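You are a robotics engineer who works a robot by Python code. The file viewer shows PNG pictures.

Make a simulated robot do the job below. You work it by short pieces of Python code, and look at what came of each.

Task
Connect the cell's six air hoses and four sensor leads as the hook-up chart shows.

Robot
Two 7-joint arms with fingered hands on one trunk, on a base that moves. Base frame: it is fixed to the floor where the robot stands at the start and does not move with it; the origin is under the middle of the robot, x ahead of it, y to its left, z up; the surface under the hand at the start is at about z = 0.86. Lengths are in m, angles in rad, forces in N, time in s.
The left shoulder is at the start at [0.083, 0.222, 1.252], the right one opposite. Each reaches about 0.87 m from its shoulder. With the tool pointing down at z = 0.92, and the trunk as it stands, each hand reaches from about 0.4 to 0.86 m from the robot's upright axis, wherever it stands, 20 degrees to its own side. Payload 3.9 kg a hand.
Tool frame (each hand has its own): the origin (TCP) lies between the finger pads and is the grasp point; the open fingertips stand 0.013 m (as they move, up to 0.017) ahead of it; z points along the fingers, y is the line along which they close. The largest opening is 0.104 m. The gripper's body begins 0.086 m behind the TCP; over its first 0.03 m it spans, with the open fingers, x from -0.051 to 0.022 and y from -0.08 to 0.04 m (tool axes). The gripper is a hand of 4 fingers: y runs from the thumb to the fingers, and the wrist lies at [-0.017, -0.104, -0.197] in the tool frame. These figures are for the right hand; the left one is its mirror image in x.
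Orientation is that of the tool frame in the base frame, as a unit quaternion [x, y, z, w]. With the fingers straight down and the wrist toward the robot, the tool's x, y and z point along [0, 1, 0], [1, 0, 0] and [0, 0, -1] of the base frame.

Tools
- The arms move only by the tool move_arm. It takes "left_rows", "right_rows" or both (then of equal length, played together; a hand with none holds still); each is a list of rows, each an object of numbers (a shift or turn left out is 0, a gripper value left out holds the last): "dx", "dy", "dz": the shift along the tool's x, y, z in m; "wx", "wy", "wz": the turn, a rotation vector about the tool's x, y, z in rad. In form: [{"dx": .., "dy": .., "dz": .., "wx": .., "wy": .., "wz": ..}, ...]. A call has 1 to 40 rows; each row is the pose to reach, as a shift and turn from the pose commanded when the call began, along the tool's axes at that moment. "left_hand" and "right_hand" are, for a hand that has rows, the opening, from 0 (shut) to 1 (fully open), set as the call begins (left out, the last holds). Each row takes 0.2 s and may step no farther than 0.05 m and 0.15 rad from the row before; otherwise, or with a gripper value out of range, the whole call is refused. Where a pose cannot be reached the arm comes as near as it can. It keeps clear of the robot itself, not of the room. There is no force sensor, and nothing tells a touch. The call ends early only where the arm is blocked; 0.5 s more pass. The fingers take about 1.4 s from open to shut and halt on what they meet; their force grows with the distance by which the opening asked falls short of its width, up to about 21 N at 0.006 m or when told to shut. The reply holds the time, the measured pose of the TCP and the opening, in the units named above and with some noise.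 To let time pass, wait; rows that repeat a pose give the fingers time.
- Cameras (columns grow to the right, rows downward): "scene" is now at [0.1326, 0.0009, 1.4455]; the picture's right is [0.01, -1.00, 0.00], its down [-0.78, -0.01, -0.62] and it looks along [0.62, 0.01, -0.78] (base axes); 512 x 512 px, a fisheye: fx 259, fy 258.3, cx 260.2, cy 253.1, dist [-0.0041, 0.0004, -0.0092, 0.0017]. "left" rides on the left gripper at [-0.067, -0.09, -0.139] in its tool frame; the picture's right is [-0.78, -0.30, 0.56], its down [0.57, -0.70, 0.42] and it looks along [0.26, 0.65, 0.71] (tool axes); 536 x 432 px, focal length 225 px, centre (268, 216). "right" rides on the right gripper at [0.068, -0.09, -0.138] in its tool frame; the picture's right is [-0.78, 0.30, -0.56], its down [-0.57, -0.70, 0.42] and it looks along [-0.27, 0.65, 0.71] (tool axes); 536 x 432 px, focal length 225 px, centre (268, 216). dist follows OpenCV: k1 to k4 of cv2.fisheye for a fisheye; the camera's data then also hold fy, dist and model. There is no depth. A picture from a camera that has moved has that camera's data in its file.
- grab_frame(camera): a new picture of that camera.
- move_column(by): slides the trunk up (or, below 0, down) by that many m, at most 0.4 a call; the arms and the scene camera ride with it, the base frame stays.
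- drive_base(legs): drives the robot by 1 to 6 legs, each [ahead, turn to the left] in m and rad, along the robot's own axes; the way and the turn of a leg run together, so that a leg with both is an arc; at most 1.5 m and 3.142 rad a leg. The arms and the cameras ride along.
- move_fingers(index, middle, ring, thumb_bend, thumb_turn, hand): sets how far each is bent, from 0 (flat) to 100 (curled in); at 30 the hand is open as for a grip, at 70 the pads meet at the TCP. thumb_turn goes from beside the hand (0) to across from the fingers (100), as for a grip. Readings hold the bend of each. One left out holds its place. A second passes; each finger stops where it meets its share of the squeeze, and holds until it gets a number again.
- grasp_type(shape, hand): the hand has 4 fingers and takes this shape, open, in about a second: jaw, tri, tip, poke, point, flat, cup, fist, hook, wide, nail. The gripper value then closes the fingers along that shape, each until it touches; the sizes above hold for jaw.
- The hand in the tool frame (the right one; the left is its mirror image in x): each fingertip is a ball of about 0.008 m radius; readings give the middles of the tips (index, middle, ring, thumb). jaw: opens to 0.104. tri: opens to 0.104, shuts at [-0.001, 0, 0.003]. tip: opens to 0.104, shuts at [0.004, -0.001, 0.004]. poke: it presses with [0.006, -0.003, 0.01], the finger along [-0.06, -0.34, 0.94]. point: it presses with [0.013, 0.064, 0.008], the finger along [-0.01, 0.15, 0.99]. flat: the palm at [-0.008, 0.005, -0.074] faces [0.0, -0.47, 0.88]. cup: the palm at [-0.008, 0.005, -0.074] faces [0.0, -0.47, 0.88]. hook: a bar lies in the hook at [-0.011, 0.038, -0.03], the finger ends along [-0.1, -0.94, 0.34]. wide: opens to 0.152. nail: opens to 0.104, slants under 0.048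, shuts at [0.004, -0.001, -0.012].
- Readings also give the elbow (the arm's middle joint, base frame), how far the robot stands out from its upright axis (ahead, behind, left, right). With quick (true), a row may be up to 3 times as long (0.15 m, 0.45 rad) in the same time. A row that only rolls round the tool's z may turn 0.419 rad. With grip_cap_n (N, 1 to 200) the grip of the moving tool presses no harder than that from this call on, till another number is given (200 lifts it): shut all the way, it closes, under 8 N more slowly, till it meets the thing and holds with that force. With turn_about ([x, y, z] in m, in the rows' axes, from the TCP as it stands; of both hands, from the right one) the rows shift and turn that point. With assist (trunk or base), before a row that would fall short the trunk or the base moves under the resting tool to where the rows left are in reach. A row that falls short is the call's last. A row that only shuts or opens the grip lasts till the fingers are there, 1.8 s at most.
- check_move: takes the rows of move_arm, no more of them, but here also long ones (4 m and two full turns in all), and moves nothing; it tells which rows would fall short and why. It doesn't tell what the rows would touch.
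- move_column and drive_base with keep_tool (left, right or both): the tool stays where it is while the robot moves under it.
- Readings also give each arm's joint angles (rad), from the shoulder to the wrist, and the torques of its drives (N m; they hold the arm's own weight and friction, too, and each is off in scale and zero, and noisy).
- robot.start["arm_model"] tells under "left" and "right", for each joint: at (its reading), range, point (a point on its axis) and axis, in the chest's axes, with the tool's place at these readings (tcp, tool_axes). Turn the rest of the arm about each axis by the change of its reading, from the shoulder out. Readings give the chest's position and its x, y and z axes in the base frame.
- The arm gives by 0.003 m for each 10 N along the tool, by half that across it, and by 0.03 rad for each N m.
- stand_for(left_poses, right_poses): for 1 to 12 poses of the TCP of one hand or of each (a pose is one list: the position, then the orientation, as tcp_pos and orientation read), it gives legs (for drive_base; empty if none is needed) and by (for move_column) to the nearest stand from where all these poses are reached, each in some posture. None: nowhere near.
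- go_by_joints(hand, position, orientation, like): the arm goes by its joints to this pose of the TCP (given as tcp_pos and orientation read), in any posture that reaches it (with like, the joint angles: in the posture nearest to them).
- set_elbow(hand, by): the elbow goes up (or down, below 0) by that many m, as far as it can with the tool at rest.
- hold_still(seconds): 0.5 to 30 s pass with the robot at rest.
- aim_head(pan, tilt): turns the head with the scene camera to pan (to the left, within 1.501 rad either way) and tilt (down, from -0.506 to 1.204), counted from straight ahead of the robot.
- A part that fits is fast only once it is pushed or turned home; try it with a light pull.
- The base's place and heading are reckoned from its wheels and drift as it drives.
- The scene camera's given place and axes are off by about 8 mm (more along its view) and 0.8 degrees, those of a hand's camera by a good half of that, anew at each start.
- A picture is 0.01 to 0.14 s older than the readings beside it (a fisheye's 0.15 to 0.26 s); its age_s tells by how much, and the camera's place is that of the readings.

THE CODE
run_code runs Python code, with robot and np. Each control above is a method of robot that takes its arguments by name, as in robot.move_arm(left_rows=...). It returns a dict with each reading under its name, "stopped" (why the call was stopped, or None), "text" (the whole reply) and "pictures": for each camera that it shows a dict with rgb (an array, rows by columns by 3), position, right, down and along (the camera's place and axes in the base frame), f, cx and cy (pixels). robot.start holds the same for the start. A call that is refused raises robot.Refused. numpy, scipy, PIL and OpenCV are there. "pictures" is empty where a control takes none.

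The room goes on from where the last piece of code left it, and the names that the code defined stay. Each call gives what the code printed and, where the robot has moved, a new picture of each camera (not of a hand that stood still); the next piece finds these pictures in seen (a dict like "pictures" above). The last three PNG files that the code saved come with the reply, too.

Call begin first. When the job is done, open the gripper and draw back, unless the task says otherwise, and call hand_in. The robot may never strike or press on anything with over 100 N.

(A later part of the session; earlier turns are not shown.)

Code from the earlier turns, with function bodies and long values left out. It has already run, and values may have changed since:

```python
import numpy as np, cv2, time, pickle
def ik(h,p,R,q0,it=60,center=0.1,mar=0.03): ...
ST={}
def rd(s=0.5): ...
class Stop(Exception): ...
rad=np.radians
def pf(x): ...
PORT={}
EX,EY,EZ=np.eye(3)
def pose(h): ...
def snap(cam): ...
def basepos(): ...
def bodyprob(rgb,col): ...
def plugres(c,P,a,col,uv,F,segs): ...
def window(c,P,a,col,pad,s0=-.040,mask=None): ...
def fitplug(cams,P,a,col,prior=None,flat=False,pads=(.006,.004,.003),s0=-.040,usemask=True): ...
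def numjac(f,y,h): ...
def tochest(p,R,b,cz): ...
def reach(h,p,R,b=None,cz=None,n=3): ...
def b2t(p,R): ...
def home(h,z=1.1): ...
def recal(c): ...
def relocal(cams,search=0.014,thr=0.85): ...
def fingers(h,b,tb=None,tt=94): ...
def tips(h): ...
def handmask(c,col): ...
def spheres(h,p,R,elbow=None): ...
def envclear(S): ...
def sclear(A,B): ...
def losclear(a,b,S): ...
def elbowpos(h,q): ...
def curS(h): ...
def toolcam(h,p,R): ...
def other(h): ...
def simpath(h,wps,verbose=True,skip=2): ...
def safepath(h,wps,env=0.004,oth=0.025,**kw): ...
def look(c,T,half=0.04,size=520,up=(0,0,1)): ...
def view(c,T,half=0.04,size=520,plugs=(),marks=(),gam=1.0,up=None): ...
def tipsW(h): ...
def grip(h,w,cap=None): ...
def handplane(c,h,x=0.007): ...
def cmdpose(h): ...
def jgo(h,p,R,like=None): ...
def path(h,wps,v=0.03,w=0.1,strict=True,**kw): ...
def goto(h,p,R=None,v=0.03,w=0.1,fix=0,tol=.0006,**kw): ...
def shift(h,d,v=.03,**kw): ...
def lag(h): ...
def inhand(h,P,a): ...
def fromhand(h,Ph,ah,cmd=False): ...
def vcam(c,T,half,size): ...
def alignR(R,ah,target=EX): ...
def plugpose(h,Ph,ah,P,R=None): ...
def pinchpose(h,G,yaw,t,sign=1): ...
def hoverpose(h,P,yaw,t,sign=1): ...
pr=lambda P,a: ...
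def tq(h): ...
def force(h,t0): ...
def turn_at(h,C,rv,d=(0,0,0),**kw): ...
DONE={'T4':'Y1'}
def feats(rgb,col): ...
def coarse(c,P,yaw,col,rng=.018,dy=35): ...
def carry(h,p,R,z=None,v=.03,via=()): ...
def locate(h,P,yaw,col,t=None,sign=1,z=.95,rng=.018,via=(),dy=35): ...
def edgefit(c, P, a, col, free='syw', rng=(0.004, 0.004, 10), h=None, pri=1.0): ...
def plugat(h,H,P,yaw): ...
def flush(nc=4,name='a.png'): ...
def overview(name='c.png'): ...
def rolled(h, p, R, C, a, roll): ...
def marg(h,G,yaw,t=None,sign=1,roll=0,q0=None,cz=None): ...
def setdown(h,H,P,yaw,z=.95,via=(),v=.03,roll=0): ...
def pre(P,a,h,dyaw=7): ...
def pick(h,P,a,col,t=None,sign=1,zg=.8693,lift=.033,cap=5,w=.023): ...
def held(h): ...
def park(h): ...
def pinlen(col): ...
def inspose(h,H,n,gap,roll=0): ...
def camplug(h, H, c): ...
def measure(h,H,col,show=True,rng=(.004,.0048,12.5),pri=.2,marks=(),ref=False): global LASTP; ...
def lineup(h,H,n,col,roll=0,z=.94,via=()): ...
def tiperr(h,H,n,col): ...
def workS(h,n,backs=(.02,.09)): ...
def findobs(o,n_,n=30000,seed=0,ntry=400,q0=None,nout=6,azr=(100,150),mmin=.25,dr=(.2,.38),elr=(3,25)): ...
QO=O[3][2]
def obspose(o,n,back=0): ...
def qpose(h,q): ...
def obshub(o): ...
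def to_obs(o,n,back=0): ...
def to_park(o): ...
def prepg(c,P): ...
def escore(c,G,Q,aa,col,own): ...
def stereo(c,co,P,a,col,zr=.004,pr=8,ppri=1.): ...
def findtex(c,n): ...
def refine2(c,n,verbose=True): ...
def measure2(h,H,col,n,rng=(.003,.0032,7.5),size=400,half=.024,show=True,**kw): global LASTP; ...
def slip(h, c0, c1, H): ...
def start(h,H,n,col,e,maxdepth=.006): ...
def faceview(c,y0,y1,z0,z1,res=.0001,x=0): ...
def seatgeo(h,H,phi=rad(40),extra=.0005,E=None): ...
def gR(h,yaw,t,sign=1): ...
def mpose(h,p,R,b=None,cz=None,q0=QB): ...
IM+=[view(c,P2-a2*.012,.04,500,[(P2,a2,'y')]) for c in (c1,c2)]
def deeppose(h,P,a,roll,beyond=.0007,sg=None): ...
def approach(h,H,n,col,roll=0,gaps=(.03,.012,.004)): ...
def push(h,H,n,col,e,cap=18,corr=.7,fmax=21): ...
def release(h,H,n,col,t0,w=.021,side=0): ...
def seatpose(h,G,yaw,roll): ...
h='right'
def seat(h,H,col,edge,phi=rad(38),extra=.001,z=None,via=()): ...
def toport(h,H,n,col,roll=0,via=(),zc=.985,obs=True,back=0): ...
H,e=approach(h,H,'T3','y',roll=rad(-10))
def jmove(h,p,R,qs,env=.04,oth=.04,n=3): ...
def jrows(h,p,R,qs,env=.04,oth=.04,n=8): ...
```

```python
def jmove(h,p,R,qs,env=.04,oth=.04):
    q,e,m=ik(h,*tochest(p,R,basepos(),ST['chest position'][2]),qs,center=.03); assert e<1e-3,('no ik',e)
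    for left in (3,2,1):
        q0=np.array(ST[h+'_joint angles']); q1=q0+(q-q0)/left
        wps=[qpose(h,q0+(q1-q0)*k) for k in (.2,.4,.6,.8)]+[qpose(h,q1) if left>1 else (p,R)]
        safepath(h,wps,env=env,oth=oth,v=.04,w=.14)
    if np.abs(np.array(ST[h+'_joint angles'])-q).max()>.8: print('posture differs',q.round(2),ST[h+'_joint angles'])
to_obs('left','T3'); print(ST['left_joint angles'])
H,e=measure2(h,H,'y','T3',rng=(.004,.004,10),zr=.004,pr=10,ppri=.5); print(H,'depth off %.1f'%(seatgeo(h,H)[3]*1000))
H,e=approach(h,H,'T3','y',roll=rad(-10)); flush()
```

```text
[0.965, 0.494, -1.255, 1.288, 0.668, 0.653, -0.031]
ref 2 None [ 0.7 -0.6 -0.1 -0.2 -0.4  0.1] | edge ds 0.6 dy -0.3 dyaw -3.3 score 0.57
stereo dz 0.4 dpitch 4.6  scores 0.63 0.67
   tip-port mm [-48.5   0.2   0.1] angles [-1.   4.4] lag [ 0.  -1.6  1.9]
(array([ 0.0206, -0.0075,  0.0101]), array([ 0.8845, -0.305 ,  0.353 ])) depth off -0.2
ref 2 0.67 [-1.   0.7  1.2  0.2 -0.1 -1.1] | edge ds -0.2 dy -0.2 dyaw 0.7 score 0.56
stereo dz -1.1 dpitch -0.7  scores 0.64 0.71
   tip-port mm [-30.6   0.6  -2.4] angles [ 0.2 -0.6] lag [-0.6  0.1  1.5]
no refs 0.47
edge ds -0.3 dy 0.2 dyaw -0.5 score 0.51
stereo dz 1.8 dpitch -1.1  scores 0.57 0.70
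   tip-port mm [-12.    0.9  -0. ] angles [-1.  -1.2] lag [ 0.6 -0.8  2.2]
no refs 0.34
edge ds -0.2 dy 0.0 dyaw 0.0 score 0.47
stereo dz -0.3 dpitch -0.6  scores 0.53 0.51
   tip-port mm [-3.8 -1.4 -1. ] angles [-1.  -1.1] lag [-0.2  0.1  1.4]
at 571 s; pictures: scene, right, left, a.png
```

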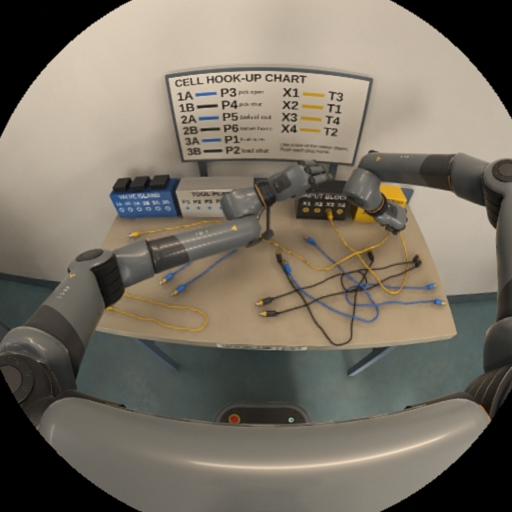

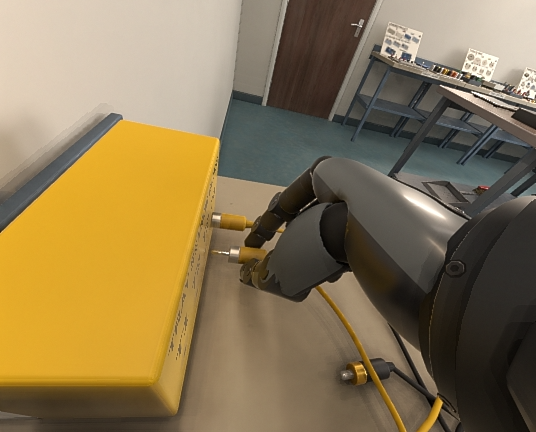

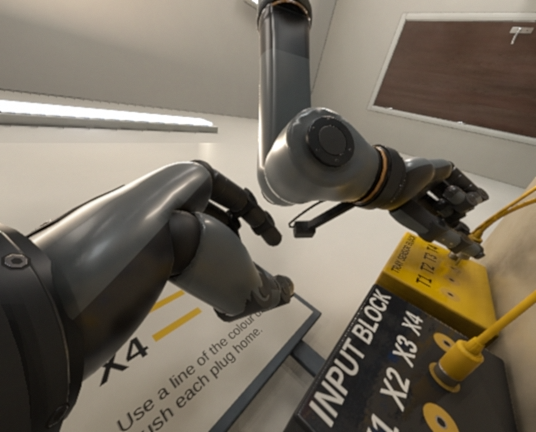

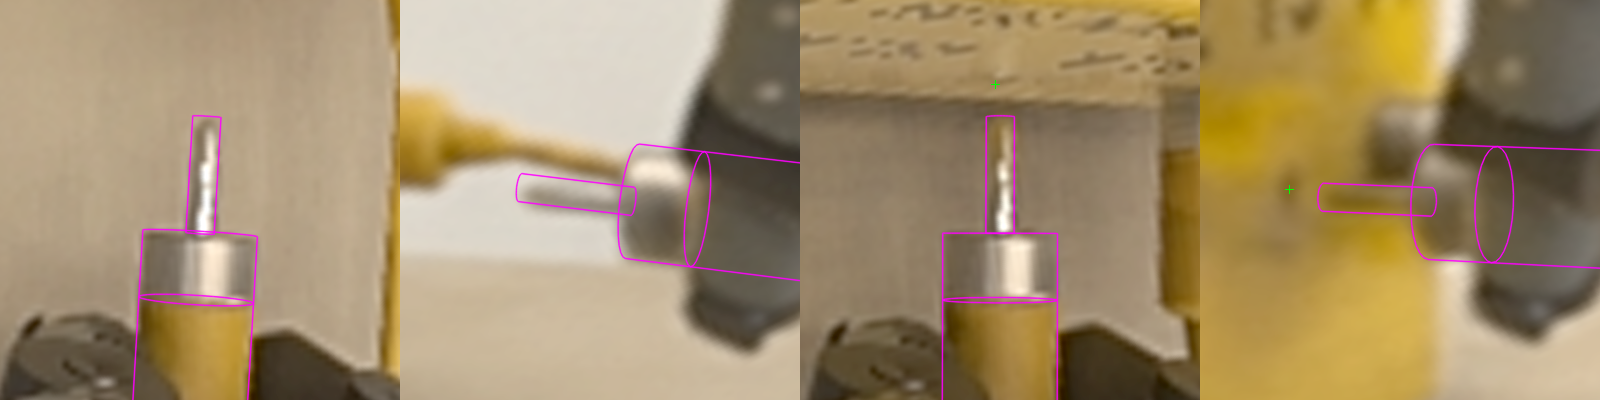

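```python
e=np.array([-.0038,.0002,-.0009])
g,t0=push(h,H,'T3','y',e,corr=1); flush()
```

```text
gap 13.2 slip -0.1 0.2 (0.97) lag [ 0.3 -0.8  2.5] F [ 0.1 -0.3  0.2]
 gap 11.8 slip 0.5 0.4 (0.98) lag [1.4 0.1 1.9] F [ 1.1 -0.4  0.7]
 gap 10.9 slip 0.7 0.8 (0.96) lag [ 3.3 -0.5  0.4] F [ 3.2 -0.6  0.2]
 gap 7.9 slip 1.0 1.4 (0.97) lag [2.8 0.2 1.9] F [ 3.6  0.  -0.6]
 gap 5.6 slip 1.4 1.3 (0.96) lag [3.2 0.6 2.3] F [ 5.9  0.9 -0.2]
 gap 6.3 slip 1.9 1.0 (0.96) lag [6.4 1.4 1.6] F [10.7 -0.6  0.4]
 gap 5.6 slip 2.7 1.0 (0.92) lag [7.9 0.  3.1] F [13.7 -0.6 -0.1]
 gap 5.4 slip 6.0 0.6 (0.00) lag [ 7.4 -0.5  2. ] F [13.  -1.1 -0.2]
plug moved
no refs None
at 578 s; pictures: scene, right, a.png
```

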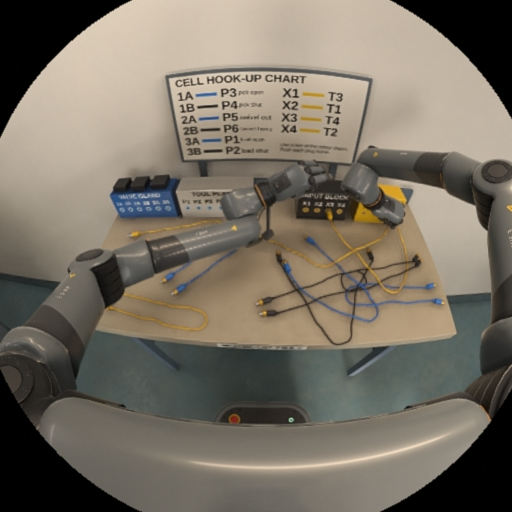

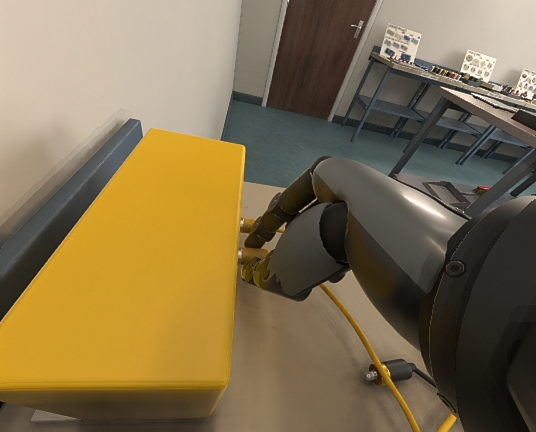

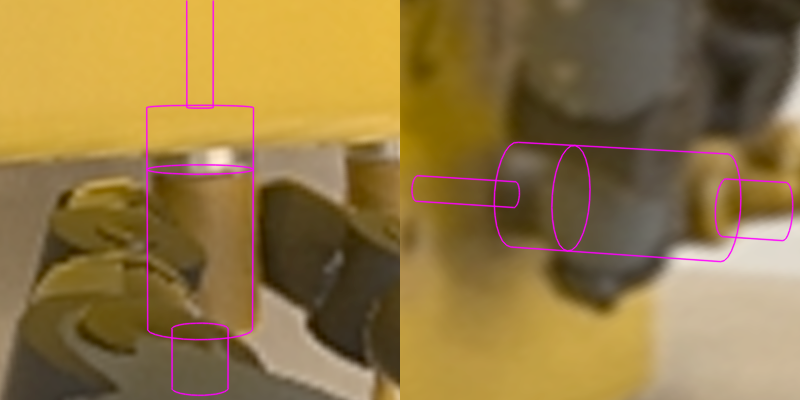

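```python
for i in range(2):
    shift(h,[.0022,0,0],v=.002); print(lag(h),force(h,t0))
IM.append(view(snap(h),PORT['T3']-[.012,0,0],.04,400,[(PORT['T3'],EX,'y')],gam=.75))
release(h,H,'T3','y',t0,w=.019); DONE['T3']='Y2'
c=refine2(snap(h),'T3'); IM.append(view(c,PORT['T3']-[.015,.017,0],.035,400,[(PORT['T3'],EX,'y'),(PORT['T4'],EX,'y')],gam=.75))
to_park('right'); to_park('left'); flush(); overview()
```

```text
[ 9.2 -0.5  1.8] [16.4 -1.4  0.9]
[9.2 0.7 1.6] [13.2 -0.6 -0.1]
pull F [-7.9 -1.4  0.8] from [-1.2 -1.8 -0.8] moved -0.9
edge ds 0.1 dy 0.2 dyaw -0.9 score 0.41
T3 collar gap mm -0.1
ref 2 None [ 0.   0.3 -0.3  0.3  0.   0.1] |
at 601 s; pictures: scene, right, left, a.png, c.png
```

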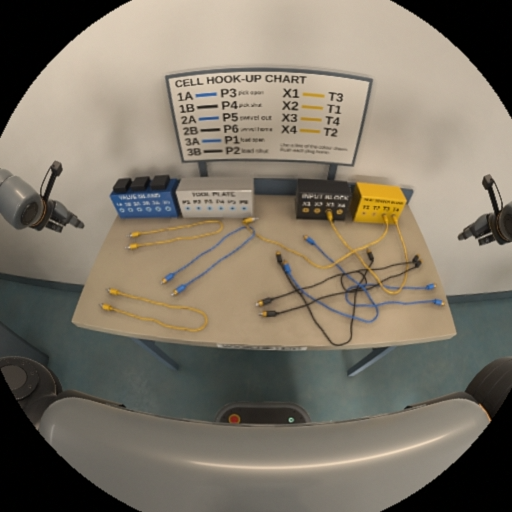

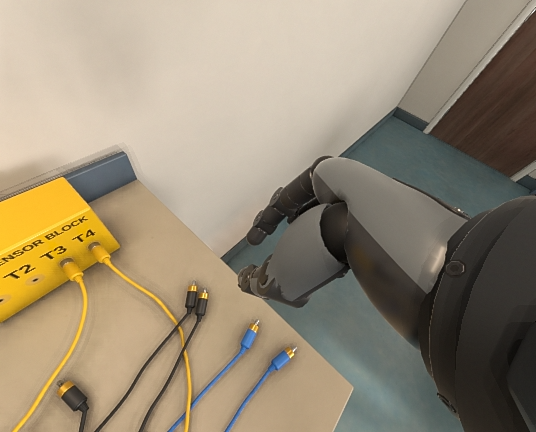

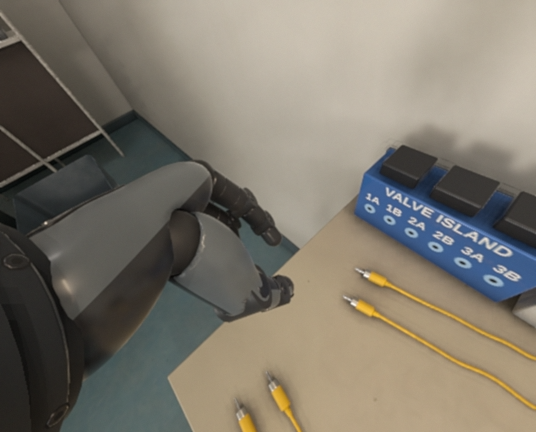

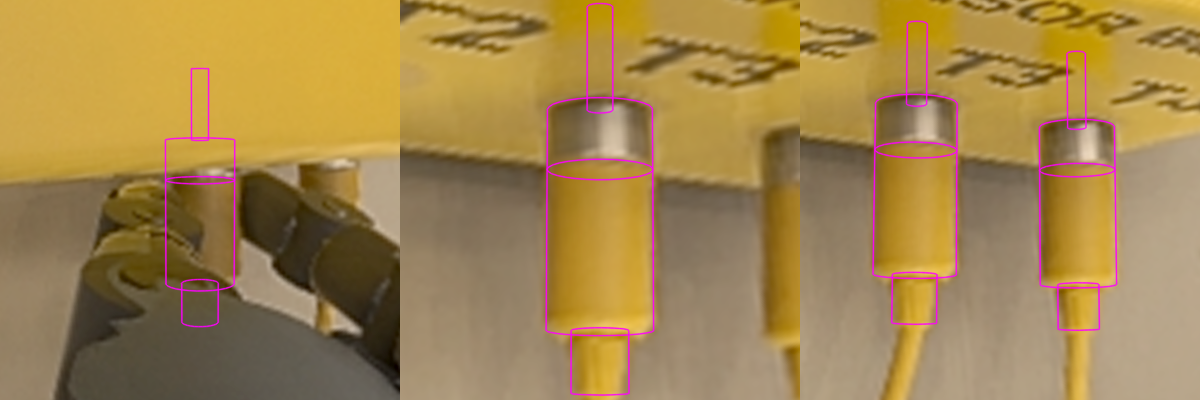

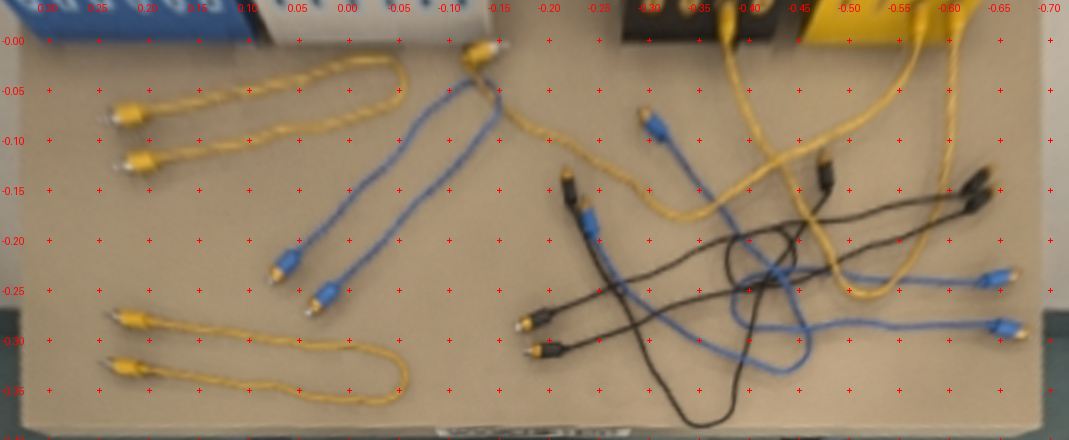

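```python
import os, glob
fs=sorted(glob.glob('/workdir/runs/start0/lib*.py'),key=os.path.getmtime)
print([(os.path.basename(f),os.path.getsize(f)) for f in fs])
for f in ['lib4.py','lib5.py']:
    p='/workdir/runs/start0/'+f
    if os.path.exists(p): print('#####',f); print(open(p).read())
```

```text
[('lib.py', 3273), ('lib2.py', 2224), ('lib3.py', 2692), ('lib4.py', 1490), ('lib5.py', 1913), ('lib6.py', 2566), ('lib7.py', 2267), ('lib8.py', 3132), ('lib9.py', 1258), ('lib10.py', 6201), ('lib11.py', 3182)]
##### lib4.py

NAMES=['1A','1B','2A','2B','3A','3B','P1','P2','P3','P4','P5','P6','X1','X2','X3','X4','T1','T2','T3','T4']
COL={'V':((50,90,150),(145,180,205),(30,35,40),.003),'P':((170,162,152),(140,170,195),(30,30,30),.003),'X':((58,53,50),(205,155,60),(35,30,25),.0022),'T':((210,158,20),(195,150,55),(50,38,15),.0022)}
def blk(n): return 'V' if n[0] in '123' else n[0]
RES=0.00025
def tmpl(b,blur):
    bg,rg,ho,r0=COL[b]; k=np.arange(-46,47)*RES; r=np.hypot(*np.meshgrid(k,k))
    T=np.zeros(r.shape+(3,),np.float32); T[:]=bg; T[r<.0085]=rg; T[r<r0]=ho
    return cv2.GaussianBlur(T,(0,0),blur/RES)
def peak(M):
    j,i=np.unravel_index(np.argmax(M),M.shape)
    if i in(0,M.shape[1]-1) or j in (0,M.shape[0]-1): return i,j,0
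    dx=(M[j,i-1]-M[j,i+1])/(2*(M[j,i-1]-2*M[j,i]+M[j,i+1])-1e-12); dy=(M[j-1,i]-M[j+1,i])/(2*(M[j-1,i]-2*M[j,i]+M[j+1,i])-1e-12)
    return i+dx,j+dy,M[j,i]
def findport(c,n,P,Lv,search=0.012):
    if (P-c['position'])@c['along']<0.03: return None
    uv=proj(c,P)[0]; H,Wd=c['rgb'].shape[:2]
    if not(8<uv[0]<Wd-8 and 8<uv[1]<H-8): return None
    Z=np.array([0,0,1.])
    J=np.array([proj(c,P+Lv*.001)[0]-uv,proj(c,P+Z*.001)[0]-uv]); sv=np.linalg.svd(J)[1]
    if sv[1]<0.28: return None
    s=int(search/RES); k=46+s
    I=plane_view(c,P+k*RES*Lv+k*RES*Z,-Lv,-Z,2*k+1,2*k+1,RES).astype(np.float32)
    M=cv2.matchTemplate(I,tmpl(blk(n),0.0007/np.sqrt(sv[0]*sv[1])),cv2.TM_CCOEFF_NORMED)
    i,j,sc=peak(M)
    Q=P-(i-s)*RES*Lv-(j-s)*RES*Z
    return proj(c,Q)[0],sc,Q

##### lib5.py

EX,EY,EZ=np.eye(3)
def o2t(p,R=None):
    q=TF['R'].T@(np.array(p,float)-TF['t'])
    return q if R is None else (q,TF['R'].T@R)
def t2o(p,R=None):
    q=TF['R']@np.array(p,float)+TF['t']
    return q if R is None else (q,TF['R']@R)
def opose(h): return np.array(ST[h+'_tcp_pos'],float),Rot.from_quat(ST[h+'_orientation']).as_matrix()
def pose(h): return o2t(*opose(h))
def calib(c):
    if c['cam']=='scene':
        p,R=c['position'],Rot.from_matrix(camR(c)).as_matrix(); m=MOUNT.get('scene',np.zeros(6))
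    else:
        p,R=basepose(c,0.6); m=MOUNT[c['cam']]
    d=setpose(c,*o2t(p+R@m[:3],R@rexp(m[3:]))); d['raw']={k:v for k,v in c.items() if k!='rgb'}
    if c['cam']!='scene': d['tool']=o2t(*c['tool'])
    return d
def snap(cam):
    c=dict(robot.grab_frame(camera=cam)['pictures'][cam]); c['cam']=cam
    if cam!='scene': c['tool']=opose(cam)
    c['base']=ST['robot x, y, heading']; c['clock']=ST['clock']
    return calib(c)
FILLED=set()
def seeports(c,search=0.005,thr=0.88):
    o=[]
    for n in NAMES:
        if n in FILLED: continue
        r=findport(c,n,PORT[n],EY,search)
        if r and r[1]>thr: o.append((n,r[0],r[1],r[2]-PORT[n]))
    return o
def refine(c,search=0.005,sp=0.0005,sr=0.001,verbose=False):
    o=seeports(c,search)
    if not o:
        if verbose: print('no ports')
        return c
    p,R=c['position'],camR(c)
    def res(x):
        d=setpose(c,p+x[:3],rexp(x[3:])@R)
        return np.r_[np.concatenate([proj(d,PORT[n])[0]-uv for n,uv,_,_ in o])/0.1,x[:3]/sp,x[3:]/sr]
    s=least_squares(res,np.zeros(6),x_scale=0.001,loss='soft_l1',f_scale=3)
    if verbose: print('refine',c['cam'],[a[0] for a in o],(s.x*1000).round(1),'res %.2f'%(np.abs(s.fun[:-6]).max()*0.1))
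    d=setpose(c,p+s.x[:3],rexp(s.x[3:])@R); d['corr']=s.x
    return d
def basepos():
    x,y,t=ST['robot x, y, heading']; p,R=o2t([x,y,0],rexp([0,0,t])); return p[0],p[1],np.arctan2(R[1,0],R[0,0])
at 601 s; pictures: none, as the robot has not moved
```

View /workdir/runs/start0/lib6.py

```text
     1	
     2	from scipy.optimize import least_squares
     3	from scipy import ndimage as ndi
     4	# plug model: s along the axis, 0 = front of the collar; segments (s0,s1,radius,class)
     5	SEG={'air':[(0,.0095,.0024,'pin'),(-.007,0,.006,'collar'),(-.028,-.007,.006,'body'),(-.036,-.028,.003,'body')],
     6	     'sen':[(0,.0135,.0017,'pin'),(-.007,0,.005,'collar'),(-.028,-.007,.006,'body'),(-.036,-.028,.003,'body')]}
     7	def kind(col): return 'sen' if col=='y' else 'air'
     8	def dirv(yaw,pit): return np.array([np.cos(yaw)*np.cos(pit),np.sin(yaw)*np.cos(pit),np.sin(pit)])
     9	def angs(a): return np.arctan2(a[1],a[0]),np.arcsin(a[2]/np.linalg.norm(a))
    10	def outline(c,P,a,seg):
    11	    u=np.cross(a,[0.01,0.02,1]);u/=np.linalg.norm(u);v=np.cross(a,u); t=np.linspace(0,2*np.pi,28,endpoint=False)
    12	    ring=np.cos(t)[:,None]*u+np.sin(t)[:,None]*v
    13	    uv=proj(c,np.vstack([P+a*seg[0]+ring*seg[2],P+a*seg[1]+ring*seg[2]]))
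    14	    return cv2.convexHull(uv.astype(np.float32))[:,0]
    15	def showplug(c,P,a,col,half=None,size=520,marks=(),draw=True,ctr=None,gam=1.0):
    16	    C=P-a*.01 if ctr is None else np.array(ctr); uv=proj(c,C)[0]
    17	    if half is None: half=0.04
    18	    hp=half*c['f']/max(.03,(C-c['position'])@c['along']); s=size/(2*hp)
    19	    M=np.array([[s,0,size/2-s*uv[0]],[0,s,size/2-s*uv[1]]])
    20	    im=cv2.warpAffine(c['rgb'],M,(size,size),flags=cv2.INTER_CUBIC)
    21	    if gam!=1: im=(255*(im/255.)**gam).astype(np.uint8)
    22	    if draw:
    23	        for sg in SEG[kind(col)]:
    24	            o=outline(c,P,a,sg)*s+M[:,2]
    25	            cv2.polylines(im,[np.round(o*8).astype(np.int32)],True,(255,0,255),1,cv2.LINE_AA,3)
    26	    for m in marks:
    27	        q=proj(c,m)[0]*s+M[:,2]; cv2.drawMarker(im,(int(round(q[0])),int(round(q[1]))),(0,255,0),cv2.MARKER_CROSS,9,1)
    28	    return im
    29	def bodyprob(rgb,col):
    30	    f=rgb.astype(np.float32); r,g,b=f[...,0],f[...,1],f[...,2]
    31	    if col=='b': return np.clip(((b-r)+20)/70,0,1)
    32	    if col=='y': return np.clip(((r+g)/2-b-50)/55,0,1)
    33	    return np.clip((125-f.mean(-1))/50,0,1)
    34	def raymask(c,P,a,segs,uv,soft=0.7):
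    35	    # soft visible coverage of each segment at the pixels uv
    36	    out=[]; cp=c['position']; order=np.argsort([np.linalg.norm(P+a*(s[0]+s[1])/2+a*0-cp) if False else -np.sign((cp-P)@a+.01)*(s[0]+s[1]) for s in segs])
    37	    rest=np.ones(len(uv)); res=[None]*len(segs)
    38	    for i in order:
    39	        o=outline(c,P,a,segs[i]).astype(float); e=np.roll(o,-1,0)-o; n=np.c_[e[:,1],-e[:,0]]; n/=np.linalg.norm(n,axis=1)[:,None]+1e-12
    40	        if ((o.mean(0)-o)*n).sum()>0: n=-n
    41	        d=(uv@n.T-(o*n).sum(1)).max(1)
    42	        m=1/(1+np.exp(np.clip(d/soft*1.7,-30,30))); res[i]=m*rest; rest=rest*(1-m)
    43	    return res
    44	
```

View /workdir/runs/start0/lib7.py

```text
     1	
     2	def feats(rgb,col):
     3	    f=rgb.astype(np.float32); r,g,b=f[...,0],f[...,1],f[...,2]; s=r+g+b+30
     4	    yel=np.clip((((r+g)/2-b)/s-0.10)/0.20,0,1)
     5	    if col=='b': return np.clip(((b-r)/s+0.09)/0.36,0,1),np.clip((((r+g)/2-b)/s-0.10)/0.15,0,1)
     6	    if col=='y': return yel,None
     7	    return np.clip((140-f.mean(-1))/75,0,1)*np.clip((0.15-((r+g)/2-b)/s)/0.06,0,1),np.clip((((r+g)/2-b)/s-0.10)/0.15,0,1)
     8	def plugres(c,P,a,col,uv,F,segs):
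     9	    segs=list(segs)+[(-.044,segs[3][0],.002,'body')]
    10	    m=raymask(c,P,a,segs,uv,0.55 if c['cam']=='right' else 0.7)
    11	    r=[m[2]+m[3]+m[4]-F[0]]
    12	    if F[1] is not None: r.append(0.7*(m[1]-F[1]))
    13	    return np.concatenate(r)
    14	def window(c,P,a,col,pad,s0=-.040,mask=None):
    15	    o=outline(c,P,a,(s0,.006,.006+pad)); M=np.zeros(c['rgb'].shape[:2],np.uint8)
    16	    cv2.fillConvexPoly(M,np.round(o).astype(np.int32),1)
    17	    if mask is not None: M[mask]=0
    18	    y,x=np.nonzero(M); F=feats(c['rgb'][y,x],col)
    19	    return np.c_[x,y].astype(float),F
    20	def handmask(c,col):
    21	    f=c['rgb'].astype(np.float32); r,g,b=f[...,0],f[...,1],f[...,2]; s=r+g+b+30
    22	    if col=='k': return c.get('hmask')
    23	    m=(f.max(-1)<95)&(np.abs(r-b)<32)
    24	    m=ndi.binary_dilation(ndi.binary_opening(m,iterations=1),iterations=1)
    25	    if c.get('hmask') is not None: m=m|c['hmask']
    26	    return m
    27	def fitplug(cams,P,a,col,prior=None,flat=False,pads=(.006,.004,.003),s0=-.040,usemask=True):
    28	    P=np.array(P,float); x=np.r_[P,angs(a)]; segs=SEG[kind(col)]
    29	    MK=[handmask(c,col) if usemask else None for c in cams]
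    30	    for pad in pads:
    31	        Ws=[window(c,x[:3],dirv(*x[3:]),col,pad,s0,m) for c,m in zip(cams,MK)]
    32	        def res(y):
    33	            Pp,aa=y[:3],dirv(*y[3:])
    34	            r=[plugres(c,Pp,aa,col,w[0],w[1],segs) for c,w in zip(cams,Ws) if len(w[0])]
    35	            if flat: r.append(np.array([(y[2]-ZP)/.0001,y[4]/.01]))
    36	            if prior: r.append(prior(Pp,aa))
    37	            return np.concatenate(r)
    38	        s=least_squares(res,x,x_scale=[.001]*3+[.03]*2,diff_step=None,jac=lambda y:numjac(res,y,[1e-4]*3+[3e-3]*2),loss='soft_l1',f_scale=0.5,max_nfev=25)
    39	        x=s.x
    40	    return x[:3],dirv(*x[3:]),float(np.sqrt((s.fun**2).mean()))
    41	def numjac(f,y,h):
    42	    return np.array([(f(y+np.eye(len(y))[i]*h[i])-f(y-np.eye(len(y))[i]*h[i]))/(2*h[i]) for i in range(len(y))]).T
    43	ZP=0.8662
    44	
```

View /workdir/runs/start0/lib8.py

```text
     1	
     2	HS=np.array([[.008,.016,.003,.009],[.008,-.016,.003,.009],[.01,.03,-.025,.012],[.012,.037,-.05,.013],[.013,.035,-.075,.015],[-.035,.03,-.075,.016],[-.033,.012,-.035,.011],[-.011,.012,-.033,.011],
     3	 [.01,-.032,-.022,.012],[.01,-.045,-.045,.016],[.005,-.045,-.08,.024],[-.015,0,-.095,.036],[-.015,-.045,-.125,.048],[-.017,-.075,-.16,.052],[-.017,-.104,-.197,.06],[.07,-.097,-.148,.028]])
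     4	def spheres(h,p,R,elbow=None):
     5	    S=HS.copy()
     6	    if h=='left': S[:,0]*=-1
     7	    S[:,:3]=p+S[:,:3]@R.T
     8	    if elbow is not None:
     9	        w=S[14,:3]; S=np.vstack([S]+[np.r_[w+(elbow-w)*k,.055+.01*k] for k in (.2,.4,.6,.8,1)])
    10	    return S
    11	BOX=[([-.385,-.70,.82],[.14,.33,.86]),([0,.095,.86],[.09,.315,.985]),([0,-.14,.86],[.09,.08,.965]),([0,-.42,.86],[.09,-.27,.965]),([0,-.60,.86],[.09,-.45,.965]),([.09,-1.5,0],[.5,1.5,2])]
    12	def envclear(S):
    13	    d=[np.linalg.norm(np.maximum(0,np.maximum(np.array(lo)-S[:,:3],S[:,:3]-np.array(hi))),axis=1)-S[:,3] for lo,hi in BOX]
    14	    return np.min(d,0)
    15	def sclear(A,B): return (np.linalg.norm(A[:,None,:3]-B[None,:,:3],axis=2)-A[:,None,3]-B[None,:,3]).min()
    16	def losclear(a,b,S):
    17	    d=b-a; t=np.clip((S[:,:3]-a)@d/(d@d),0,1); return (np.linalg.norm(a+t[:,None]*d-S[:,:3],axis=1)-S[:,3]).min()
    18	def elbowpos(h,q):
    19	    b=basepos(); return rexp([0,0,b[2]])@fk(h,q,True)[3][3]+[b[0],b[1],ST['chest position'][2]]
    20	def curS(h): return spheres(h,*pose(h),o2t(ST[h+'_elbow']))
    21	def toolcam(h,p,R):
    22	    cp=p+R@NOM[h][0]; cR=R@NOM[h][1]; m=MOUNT[h]
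    23	    return setpose(dict(f=225.3,cx=268.,cy=216.),cp+cR@m[:3],cR@rexp(m[3:]))
    24	def other(h): return 'left' if h=='right' else 'right'
    25	def findobs(o,tg,WS,wcam,n=4000,seed=0,top=25,q0=None):
    26	    # o: observing hand; tg: points to see; WS: spheres of the working arm; wcam: place of the working camera
    27	    rg=np.random.default_rng(seed); s=1 if o=='left' else -1; C=[]; T=np.mean(tg,0)
    28	    w=(T-wcam)/np.linalg.norm(T-wcam)
    29	    for i in range(n):
    30	        R=graspR(o,-s*rad(rg.uniform(40,170)),rad(rg.uniform(0,70)))@rexp([rg.uniform(-.5,.9),0,0])
    31	        az=s*rad(rg.uniform(95,170)); el=rad(rg.uniform(8,50)); d=rg.uniform(.18,.42)
    32	        cp=T+d*dirv(az,el); p=cp-R@NOM[o][0]; c=toolcam(o,p,R)
    33	        if ((np.array(tg)-c['position'])@c['along']).min()<.1: continue
    34	        uv=proj(c,tg); u=uv[:,0] if o=='left' else 536-uv[:,0]
    35	        if u.max()>505 or uv[:,1].min()<25 or uv[:,1].max()>405: continue
    36	        if not np.all((u>305)|((uv[:,1]<150)&(u>40))): continue
    37	        S=spheres(o,p,R)
    38	        if envclear(S).min()<.04 or sclear(S,WS)<.05: continue
    39	        if min(losclear(c['position'],t,WS) for t in tg)<.002: continue
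    40	        v=(T-c['position'])/d; sn=np.linalg.norm(np.cross(v,w))
    41	        C.append((sn/((T-c['position'])@c['along']+d),p,R,d,deg(np.arcsin(sn))))
    42	    C.sort(key=lambda a:-a[0]); out=[]
    43	    for sc,p,R,d,an in C[:top*6]:
    44	        q,e,m=ik(o,*tochest(p,R,basepos(),ST['chest position'][2]),ST[o+'_joint angles'] if q0 is None else q0)
    45	        if e>1e-3 or m<.25: continue
    46	        S=spheres(o,p,R,elbowpos(o,q))
    47	        if envclear(S).min()<.04 or sclear(S,WS)<.05: continue
    48	        out.append((p,R,q,d,an,m))
    49	        if len(out)>=4: break
    50	    return out
    51	
```

View /workdir/runs/start0/lib9.py

```text
     1	
     2	CMD={}
     3	def cmdpose(h): return o2t(*CMD[h]) if h in CMD else pose(h)
     4	def jgo(h,p,R,like=None):
     5	    po,Ro=t2o(p,R); kw={} if like is None else dict(like=[float(a) for a in like])
     6	    r=upd(robot.go_by_joints(hand=h,position=[float(a) for a in po],orientation=quat(Ro),**kw))
     7	    if r['stopped']: CMD.pop(h,None); print('STOPPED',r['stopped']); raise Stop(r['stopped'])
     8	    CMD[h]=(po,Ro); return r
     9	def path(h,wps,v=0.03,w=0.1,strict=True,**kw):
    10	    p0,R0=cmdpose(h)
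    11	    A=mkrows(p0,R0,wps,v,w); nmax=min(40,int(2.9/w))
    12	    while A:
    13	        a=A[:nmax];A=A[nmax:]
    14	        r=upd(robot.move_arm(**{h+'_rows':relrows(p0,R0,a)},**kw))
    15	        p0,R0=a[-1]; CMD[h]=t2o(p0,R0)
    16	        if r['stopped']:
    17	            print('STOPPED',r['stopped']); CMD.pop(h,None)
    18	            if strict: raise Stop(r['stopped'])
    19	            return r
    20	    return r
    21	def goto(h,p,R=None,v=0.03,w=0.1,fix=0,tol=.0006,**kw):
    22	    if R is None: R=cmdpose(h)[1]
    23	    r=path(h,[(p,R)],v,w,**kw)
    24	    for i in range(fix):
    25	        e,er=perr(h,p,R)
    26	        if np.linalg.norm(e)<tol: break
    27	        r=path(h,[(cmdpose(h)[0]+0.7*e,R)],v,w)
    28	    return r
    29	def shift(h,d,v=.03,**kw):
    30	    p,R=cmdpose(h); return path(h,[(p+np.array(d,float),R)],v,**kw)
    31	def lag(h): return (perr(h,*cmdpose(h))[0]*1000).round(1)
    32	
```

View /workdir/runs/start0/lib10.py

```text
     1	
     2	def feats(rgb,col):
     3	    f=rgb.astype(np.float32); r,g,b=f[...,0],f[...,1],f[...,2]; s=r+g+b+30
     4	    yv=((r+g)/2-b)/s
     5	    if col=='b': return np.clip(((b-r)/s+0.09)/0.36,0,1),np.clip((yv-0.11)/0.15,0,1)
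     6	    if col=='y': return np.clip((yv-0.12)/0.17,0,1),None
     7	    return np.clip((118-f.mean(-1))/50,0,1)*np.clip((0.13-yv)/0.06,0,1)*np.clip((0.2-(b-r)/s)/0.1,0,1),np.clip((yv-0.11)/0.15,0,1)
     8	def coarse(c,P,yaw,col,rng=.018,dy=35):
     9	    best=None; res=.0005; k=int(rng/res); hm=handmask(c,col)
    10	    for y in yaw+rad(np.arange(-dy,dy+1,5)):
    11	        a=dirv(y,0); n=np.cross(EZ,a); Wd,Ht=2*k+45,2*k+105
    12	        o=np.r_[P[:2],ZP]+a*(.008+k*res)+n*(.011+k*res)
    13	        I=plane_view(c,o,-n,-a,Wd,Ht,res); F=feats(I,col)
    14	        S,U=np.meshgrid(.008-np.arange(105)*res,.011-np.arange(45)*res,indexing='ij')
    15	        T0=((S<-.008)&(S>-.029)&(abs(U)<.0072))|((S<=-.029)&(S>-.037)&(abs(U)<.0036))|((S<=-.037)&(abs(U)<.002))
    16	        M=cv2.matchTemplate(F[0].astype(np.float32),T0.astype(np.float32),cv2.TM_SQDIFF)
    17	        if F[1] is not None: M=M+1.5*cv2.matchTemplate(F[1].astype(np.float32),((S<0)&(S>=-.008)&(abs(U)<.007)).astype(np.float32),cv2.TM_SQDIFF)
    18	        j,i=np.unravel_index(np.argmin(M),M.shape)
    19	        if best is None or M[j,i]<best[0]: best=(M[j,i]/1,np.r_[P[:2],ZP]-a*(j-k)*res-n*(i-k)*res,y)
    20	    return best[1],best[2],best[0]/4725
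    21	def carry(h,p,R,z=None,v=.03,via=()):
    22	    p0,R0=cmdpose(h); wps=[]
    23	    if z is not None:
    24	        if p0[2]<z-.002: wps.append((np.r_[p0[:2],z],R0))
    25	        wps+=list(via)
    26	        wps.append((np.r_[p[:2],max(z,p[2])],R))
    27	        if p[2]<z: wps.append((p,R))
    28	    else: wps=list(via)+[(p,R)]
    29	    return safepath(h,wps,v=v)
    30	def locate(h,P,yaw,col,t=None,sign=1,z=.95,rng=.018,via=(),dy=35):
    31	    t=T_ if t is None else t; P=np.r_[P[:2],ZP]
    32	    if ST[h+'_gripper_width']<.02 or ST[h+'_gripper_width']>.032: grip(h,.026)
    33	    carry(h,*hoverpose(h,P,yaw,t,sign),z=z,via=via); rd()
    34	    c=snap(h); P1,y1,sc=coarse(c,P,yaw,col,rng,dy)
    35	    P2,a,e=fitplug([c],P1,dirv(y1,0),col,flat=True,pads=(.004,.003))
    36	    print('located',P2[:2],'yaw %.1f'%deg(angs(a)[0]),'coarse %.3f fit %.3f moved %.1f mm'%(sc,e,1000*np.linalg.norm(P2-P1)))
    37	    IM.append(view(c,P2-a*.012,.045,400,[(P2,a,col)]))
    38	    return P2,a,(sc<.12 and np.linalg.norm(P2-P1)<.003)
    39	def edgefit(c,P,a,col,free='syw',rng=(.004,.004,10),h=None,pri=1.):
    40	    # search along the axis (s), across it level (y) and in yaw about the pinch (w)
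    41	    uv0=proj(c,P)[0]; x0,y0=(uv0-45).astype(int); sub=c['rgb'][max(y0,0):y0+90,max(x0,0):x0+90].astype(np.float32); x0=max(x0,0);y0=max(y0,0)
    42	    sub=cv2.GaussianBlur(np.sqrt(sub+8)*16,(0,0),.55); gx=cv2.Sobel(sub,cv2.CV_32F,1,0)/8; gy=cv2.Sobel(sub,cv2.CV_32F,0,1)/8
    43	    sg=SEG[kind(col)]; Lp,rp=sg[0][1],sg[0][2]; rb=.0067; n0=np.cross(EZ,a); n0/=np.linalg.norm(n0)
    44	    def pp(x):
    45	        aa=rexp(EZ*x[2])@a; return P+a*(SG+x[0])+n0*x[1]-aa*SG,aa
    46	    def score(x):
    47	        Q,aa=pp(x); v=c['position']-Q; n=np.cross(aa,v); n/=np.linalg.norm(n); u=np.cross(n,aa)
    48	        pts=[];nr=[];w=[]
    49	        for sd in (1,-1):
    50	            for s in np.linspace(-.012,-.001,8): pts.append(Q+aa*s+sd*n*rb); nr.append(n); w.append(1)
    51	            for s in np.linspace(.002,Lp-.0025,6): pts.append(Q+aa*s+sd*n*rp); nr.append(n); w.append(.7)
    52	        sf=1 if v@aa<0 else -1
    53	        for t in np.linspace(-1,1,7): pts.append(Q+aa*-.008+rb*(np.sin(t)*n+np.cos(t)*u)); nr.append(aa); w.append(1)
    54	        for t in (-1.1,-.8,-.55,.55,.8,1.1): pts.append(Q+rb*(np.sin(t)*n+sf*np.cos(t)*u)); nr.append(aa); w.append(.7)
    55	        pts=np.array(pts); U=proj(c,pts); d=proj(c,Q+aa*.001)[0]-proj(c,Q)[0]; d/=np.linalg.norm(d); e=proj(c,Q+n*.001)[0]-proj(c,Q)[0]; e/=np.linalg.norm(e)
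    56	        isn=np.array([q is n for q in nr]); N=np.where(isn[:,None],[-d[1],d[0]],[-e[1],e[0]])
    57	        co=[U[:,1]-y0,U[:,0]-x0]
    58	        G=np.array([ndi.map_coordinates(gx[...,k],co,order=1,mode='nearest')*N[:,0]+ndi.map_coordinates(gy[...,k],co,order=1,mode='nearest')*N[:,1] for k in range(3)])
    59	        return -np.average(np.tanh(np.linalg.norm(G,axis=0)/35),weights=w)+pri*.01*((x[0]/.003)**2+(x[1]/.003)**2+(x[2]/.12)**2)
    60	    from scipy.optimize import minimize
    61	    grid=[(s,y,rad(w)) for s in np.arange(-rng[0],rng[0]+1e-6,.001) for y in np.arange(-rng[1],rng[1]+1e-6,.0008) for w in np.arange(-rng[2],rng[2]+.1,2.5)]
    62	    sc=np.array([score(g) for g in grid]); best=None; S=np.array([.001,.001,.04])
    63	    for i in np.argsort(sc)[:4]:
    64	        x=np.array(grid[i])/S; r=minimize(lambda z:score(z*S),x,method='Nelder-Mead',options=dict(xatol=.03,fatol=1e-4,initial_simplex=np.vstack([x,x+.5*np.eye(3)])))
    65	        if best is None or r.fun<best.fun: best=r
    66	    x=best.x*S; print('edge ds %.1f dy %.1f dyaw %.1f score %.2f'%(x[0]*1000,x[1]*1000,deg(x[2]),-best.fun))
    67	    return pp(x)
    68	def pick(h,P,a,col,t=None,sign=1,zg=.8695,lift=.033,cap=5):
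    69	    t=T_ if t is None else t
    70	    yaw=angs(a)[0]; G=P+SG*a; G[2]=zg
    71	    p,R=pinchpose(h,G,yaw,t,sign)
    72	    safepath(h,[(p+[0,0,.025],R)]); goto(h,p+[0,0,.006],R,v=.008); e=perr(h,p+[0,0,.006],R)[0]; e[2]=0
    73	    goto(h,p+0.7*e,R,v=.003); print('down',(perr(h,p,R)[0]*1000).round(1),end=' ')
    74	    grip(h,0,cap=cap); print('closed',ST[h+'_gripper_width'],end=' ')
    75	    if sign>0:
    76	        c=snap(h); P,a=edgefit(c,P,a,col); IM.append(view(c,P,.028,400,[(P,a,col)],gam=.75))
    77	    H=inhand(h,P,a)
    78	    shift(h,[0,0,lift],v=.008); print('up',ST[h+'_gripper_width'],np.linalg.norm(np.subtract(*tips(h))).round(4))
    79	    c=snap(h); P1,a1=fromhand(h,*H); IM.append(view(c,P1,.028 if sign>0 else .045,400,[(P1,a1,col)],gam=.75))
    80	    return H
    81	def held(h): return np.linalg.norm(np.subtract(*tips(h)))>.0195 and ST[h+'_gripper_width']>.004
    82	def plugat(h,H,P,yaw):
    83	    R=cmdpose(h)[1]; a=R@H[1]; y,pt=angs(a); R=rexp([0,0,yaw])@rexp([0,pt,0])@rexp([0,0,-y])@R
    84	    return np.array(P,float)-R@H[0],R
    85	def setdown(h,H,P,yaw,z=.95,via=(),v=.03):
    86	    p,R=plugat(h,H,np.r_[P[:2],ZP+.0008],yaw)
    87	    carry(h,p+[0,0,.012],R,z=z,via=via,v=v); goto(h,p,R,v=.005); print('held',held(h)); grip(h,.026); shift(h,[0,0,.04],v=.015)
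    88	IM=[]
    89	def flush(nc=4,name='a.png'):
    90	    if IM: mosaic(list(IM),min(nc,len(IM)),name)
    91	    IM.clear()
    92	def overview(name='c.png'):
    93	    c=snap('scene'); topview(c,-.40,0.04,-.72,.35,.864,.001,name); return c
    94	
```

View /workdir/runs/start0/lib11.py

```text
     1	
     2	from scipy.optimize import minimize
     3	def prepg(c,P):
     4	    uv0=proj(c,P)[0]; x0,y0=np.maximum((uv0-55).astype(int),0); sub=c['rgb'][y0:y0+110,x0:x0+110].astype(np.float32)
     5	    sub=cv2.GaussianBlur(np.sqrt(sub+8)*16,(0,0),.5)
     6	    return x0,y0,cv2.Sobel(sub,cv2.CV_32F,1,0)/8,cv2.Sobel(sub,cv2.CV_32F,0,1)/8
     7	def escore(c,G,Q,aa,col,own):
     8	    x0,y0,gx,gy=G; sg=SEG[kind(col)]; Lp,rp=sg[0][1],sg[0][2]; rb=.0069
     9	    v=c['position']-Q; n=np.cross(aa,v); n/=np.linalg.norm(n); u=np.cross(n,aa)
    10	    if own:
    11	        ss=np.linspace(-.012,-.001,8); sp=np.linspace(.002,Lp-.0025,6); t1=np.linspace(-1,1,7); t2=np.array([-1.1,-.8,-.55,.55,.8,1.1]); sf=1 if v@aa<0 else -1
    12	        S=np.r_[ss,ss,sp,sp,-.008+0*t1,0*t2]; A=np.r_[rb+0*ss,-rb+0*ss,rp+0*sp,-rp+0*sp,rb*np.sin(t1),rb*np.sin(t2)]; B=np.r_[np.zeros(28),rb*np.cos(t1),sf*rb*np.cos(t2)]
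    13	        isn=np.arange(41)<28; w=np.r_[np.ones(16),.6*np.ones(12),np.ones(7),.7*np.ones(6)]; g0=35
    14	    else:
    15	        dn=-1 if n[2]>0 else 1
    16	        st=np.linspace(-.007,-.001,5); sb=np.r_[np.linspace(-.009,-.001,6),-.027,-.025]; sp=np.linspace(.004,Lp-.002,6)
    17	        S=np.r_[st,sb,sp,sp]; A=np.r_[-dn*rb+0*st,dn*rb+0*sb,rp+0*sp,-rp+0*sp]; B=0*S; isn=S>-1; w=np.ones(len(S)); g0=30
    18	    U=proj(c,np.vstack([Q+S[:,None]*aa+A[:,None]*n+B[:,None]*u,Q,Q+aa*.001,Q+n*.001]))
    19	    d=U[-2]-U[-3]; d/=np.linalg.norm(d); e=U[-1]-U[-3]; e/=np.linalg.norm(e); U=U[:-3]
    20	    N=np.where(isn[:,None],[-d[1],d[0]],[-e[1],e[0]])
    21	    mx=(U[:,0]-x0).astype(np.float32)[None]; my=(U[:,1]-y0).astype(np.float32)[None]
    22	    Gv=cv2.remap(gx,mx,my,cv2.INTER_CUBIC)[0]*N[:,:1]+cv2.remap(gy,mx,my,cv2.INTER_CUBIC)[0]*N[:,1:]
    23	    return np.average(np.tanh(np.linalg.norm(Gv,axis=1)/g0),weights=w)
    24	def stereo(c,co,P,a,col,zr=.004,pr=8,ppri=1.):
    25	    G1,G2=prepg(c,P),prepg(co,P); r=P-c['position']; r=r-a*(r@a); r/=abs(r[2]); r=-r
    26	    n0=np.cross(EZ,a); n0/=np.linalg.norm(n0); C=P+a*SG*.3
    27	    def pp(x):
    28	        aa=a+n0*x[2]+r*x[4]; aa/=np.linalg.norm(aa); return C+a*x[0]+n0*x[1]+r*x[3]-aa*SG*.3,aa
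    29	    def f(x):
    30	        Q,aa=pp(x); return -escore(c,G1,Q,aa,col,True)-escore(co,G2,Q,aa,col,False)+.004*((x[3]/.002)**2+ppri*(x[4]/.06)**2+(x[2]/.06)**2)
    31	    grid=[np.array([0,0,0,z,rad(p)]) for z in np.arange(-zr,zr+1e-6,.0005) for p in np.arange(-pr,pr+.1,2)]
    32	    sc=[f(g) for g in grid]; S=np.array([.001,.001,.04,.001,.04]); best=None
    33	    for i in np.argsort(sc)[:3]:
    34	        x=grid[i]/S; o=minimize(lambda z:f(z*S),x,method='Nelder-Mead',options=dict(xatol=.03,fatol=1e-4,initial_simplex=np.vstack([x,x+.4*np.eye(5)])))
    35	        if best is None or o.fun<best.fun: best=o
    36	    x=best.x*S; Q,aa=pp(x); print('stereo dz %.1f dpitch %.1f  scores %.2f %.2f'%(x[3]*1000,deg(x[4]),escore(c,G1,Q,aa,col,True),escore(co,G2,Q,aa,col,False)))
    37	    return Q,aa
    38	def measure2(h,H,col,rng=(.003,.0032,7.5),marks=(),size=400,half=.024,ref=True,**kw):
    39	    c=snap(h); c=refine(c) if ref else c; co=refine(snap(other(h)),verbose=False)
    40	    P1,a1,p,R=camplug(h,H,c); P2,a2=edgefit(c,P1,a1,col,rng=rng,pri=.3); P2,a2=stereo(c,co,P2,a2,col,**kw)
    41	    for cc in (c,co): IM.append(view(cc,P2+[.002,0,0],half,size,[(P2,a2,col)],marks,gam=.75))
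    42	    global LASTP; LASTP=(P2,a2,c,co)
    43	    return R.T@(P2-p),R.T@a2
    44	
```

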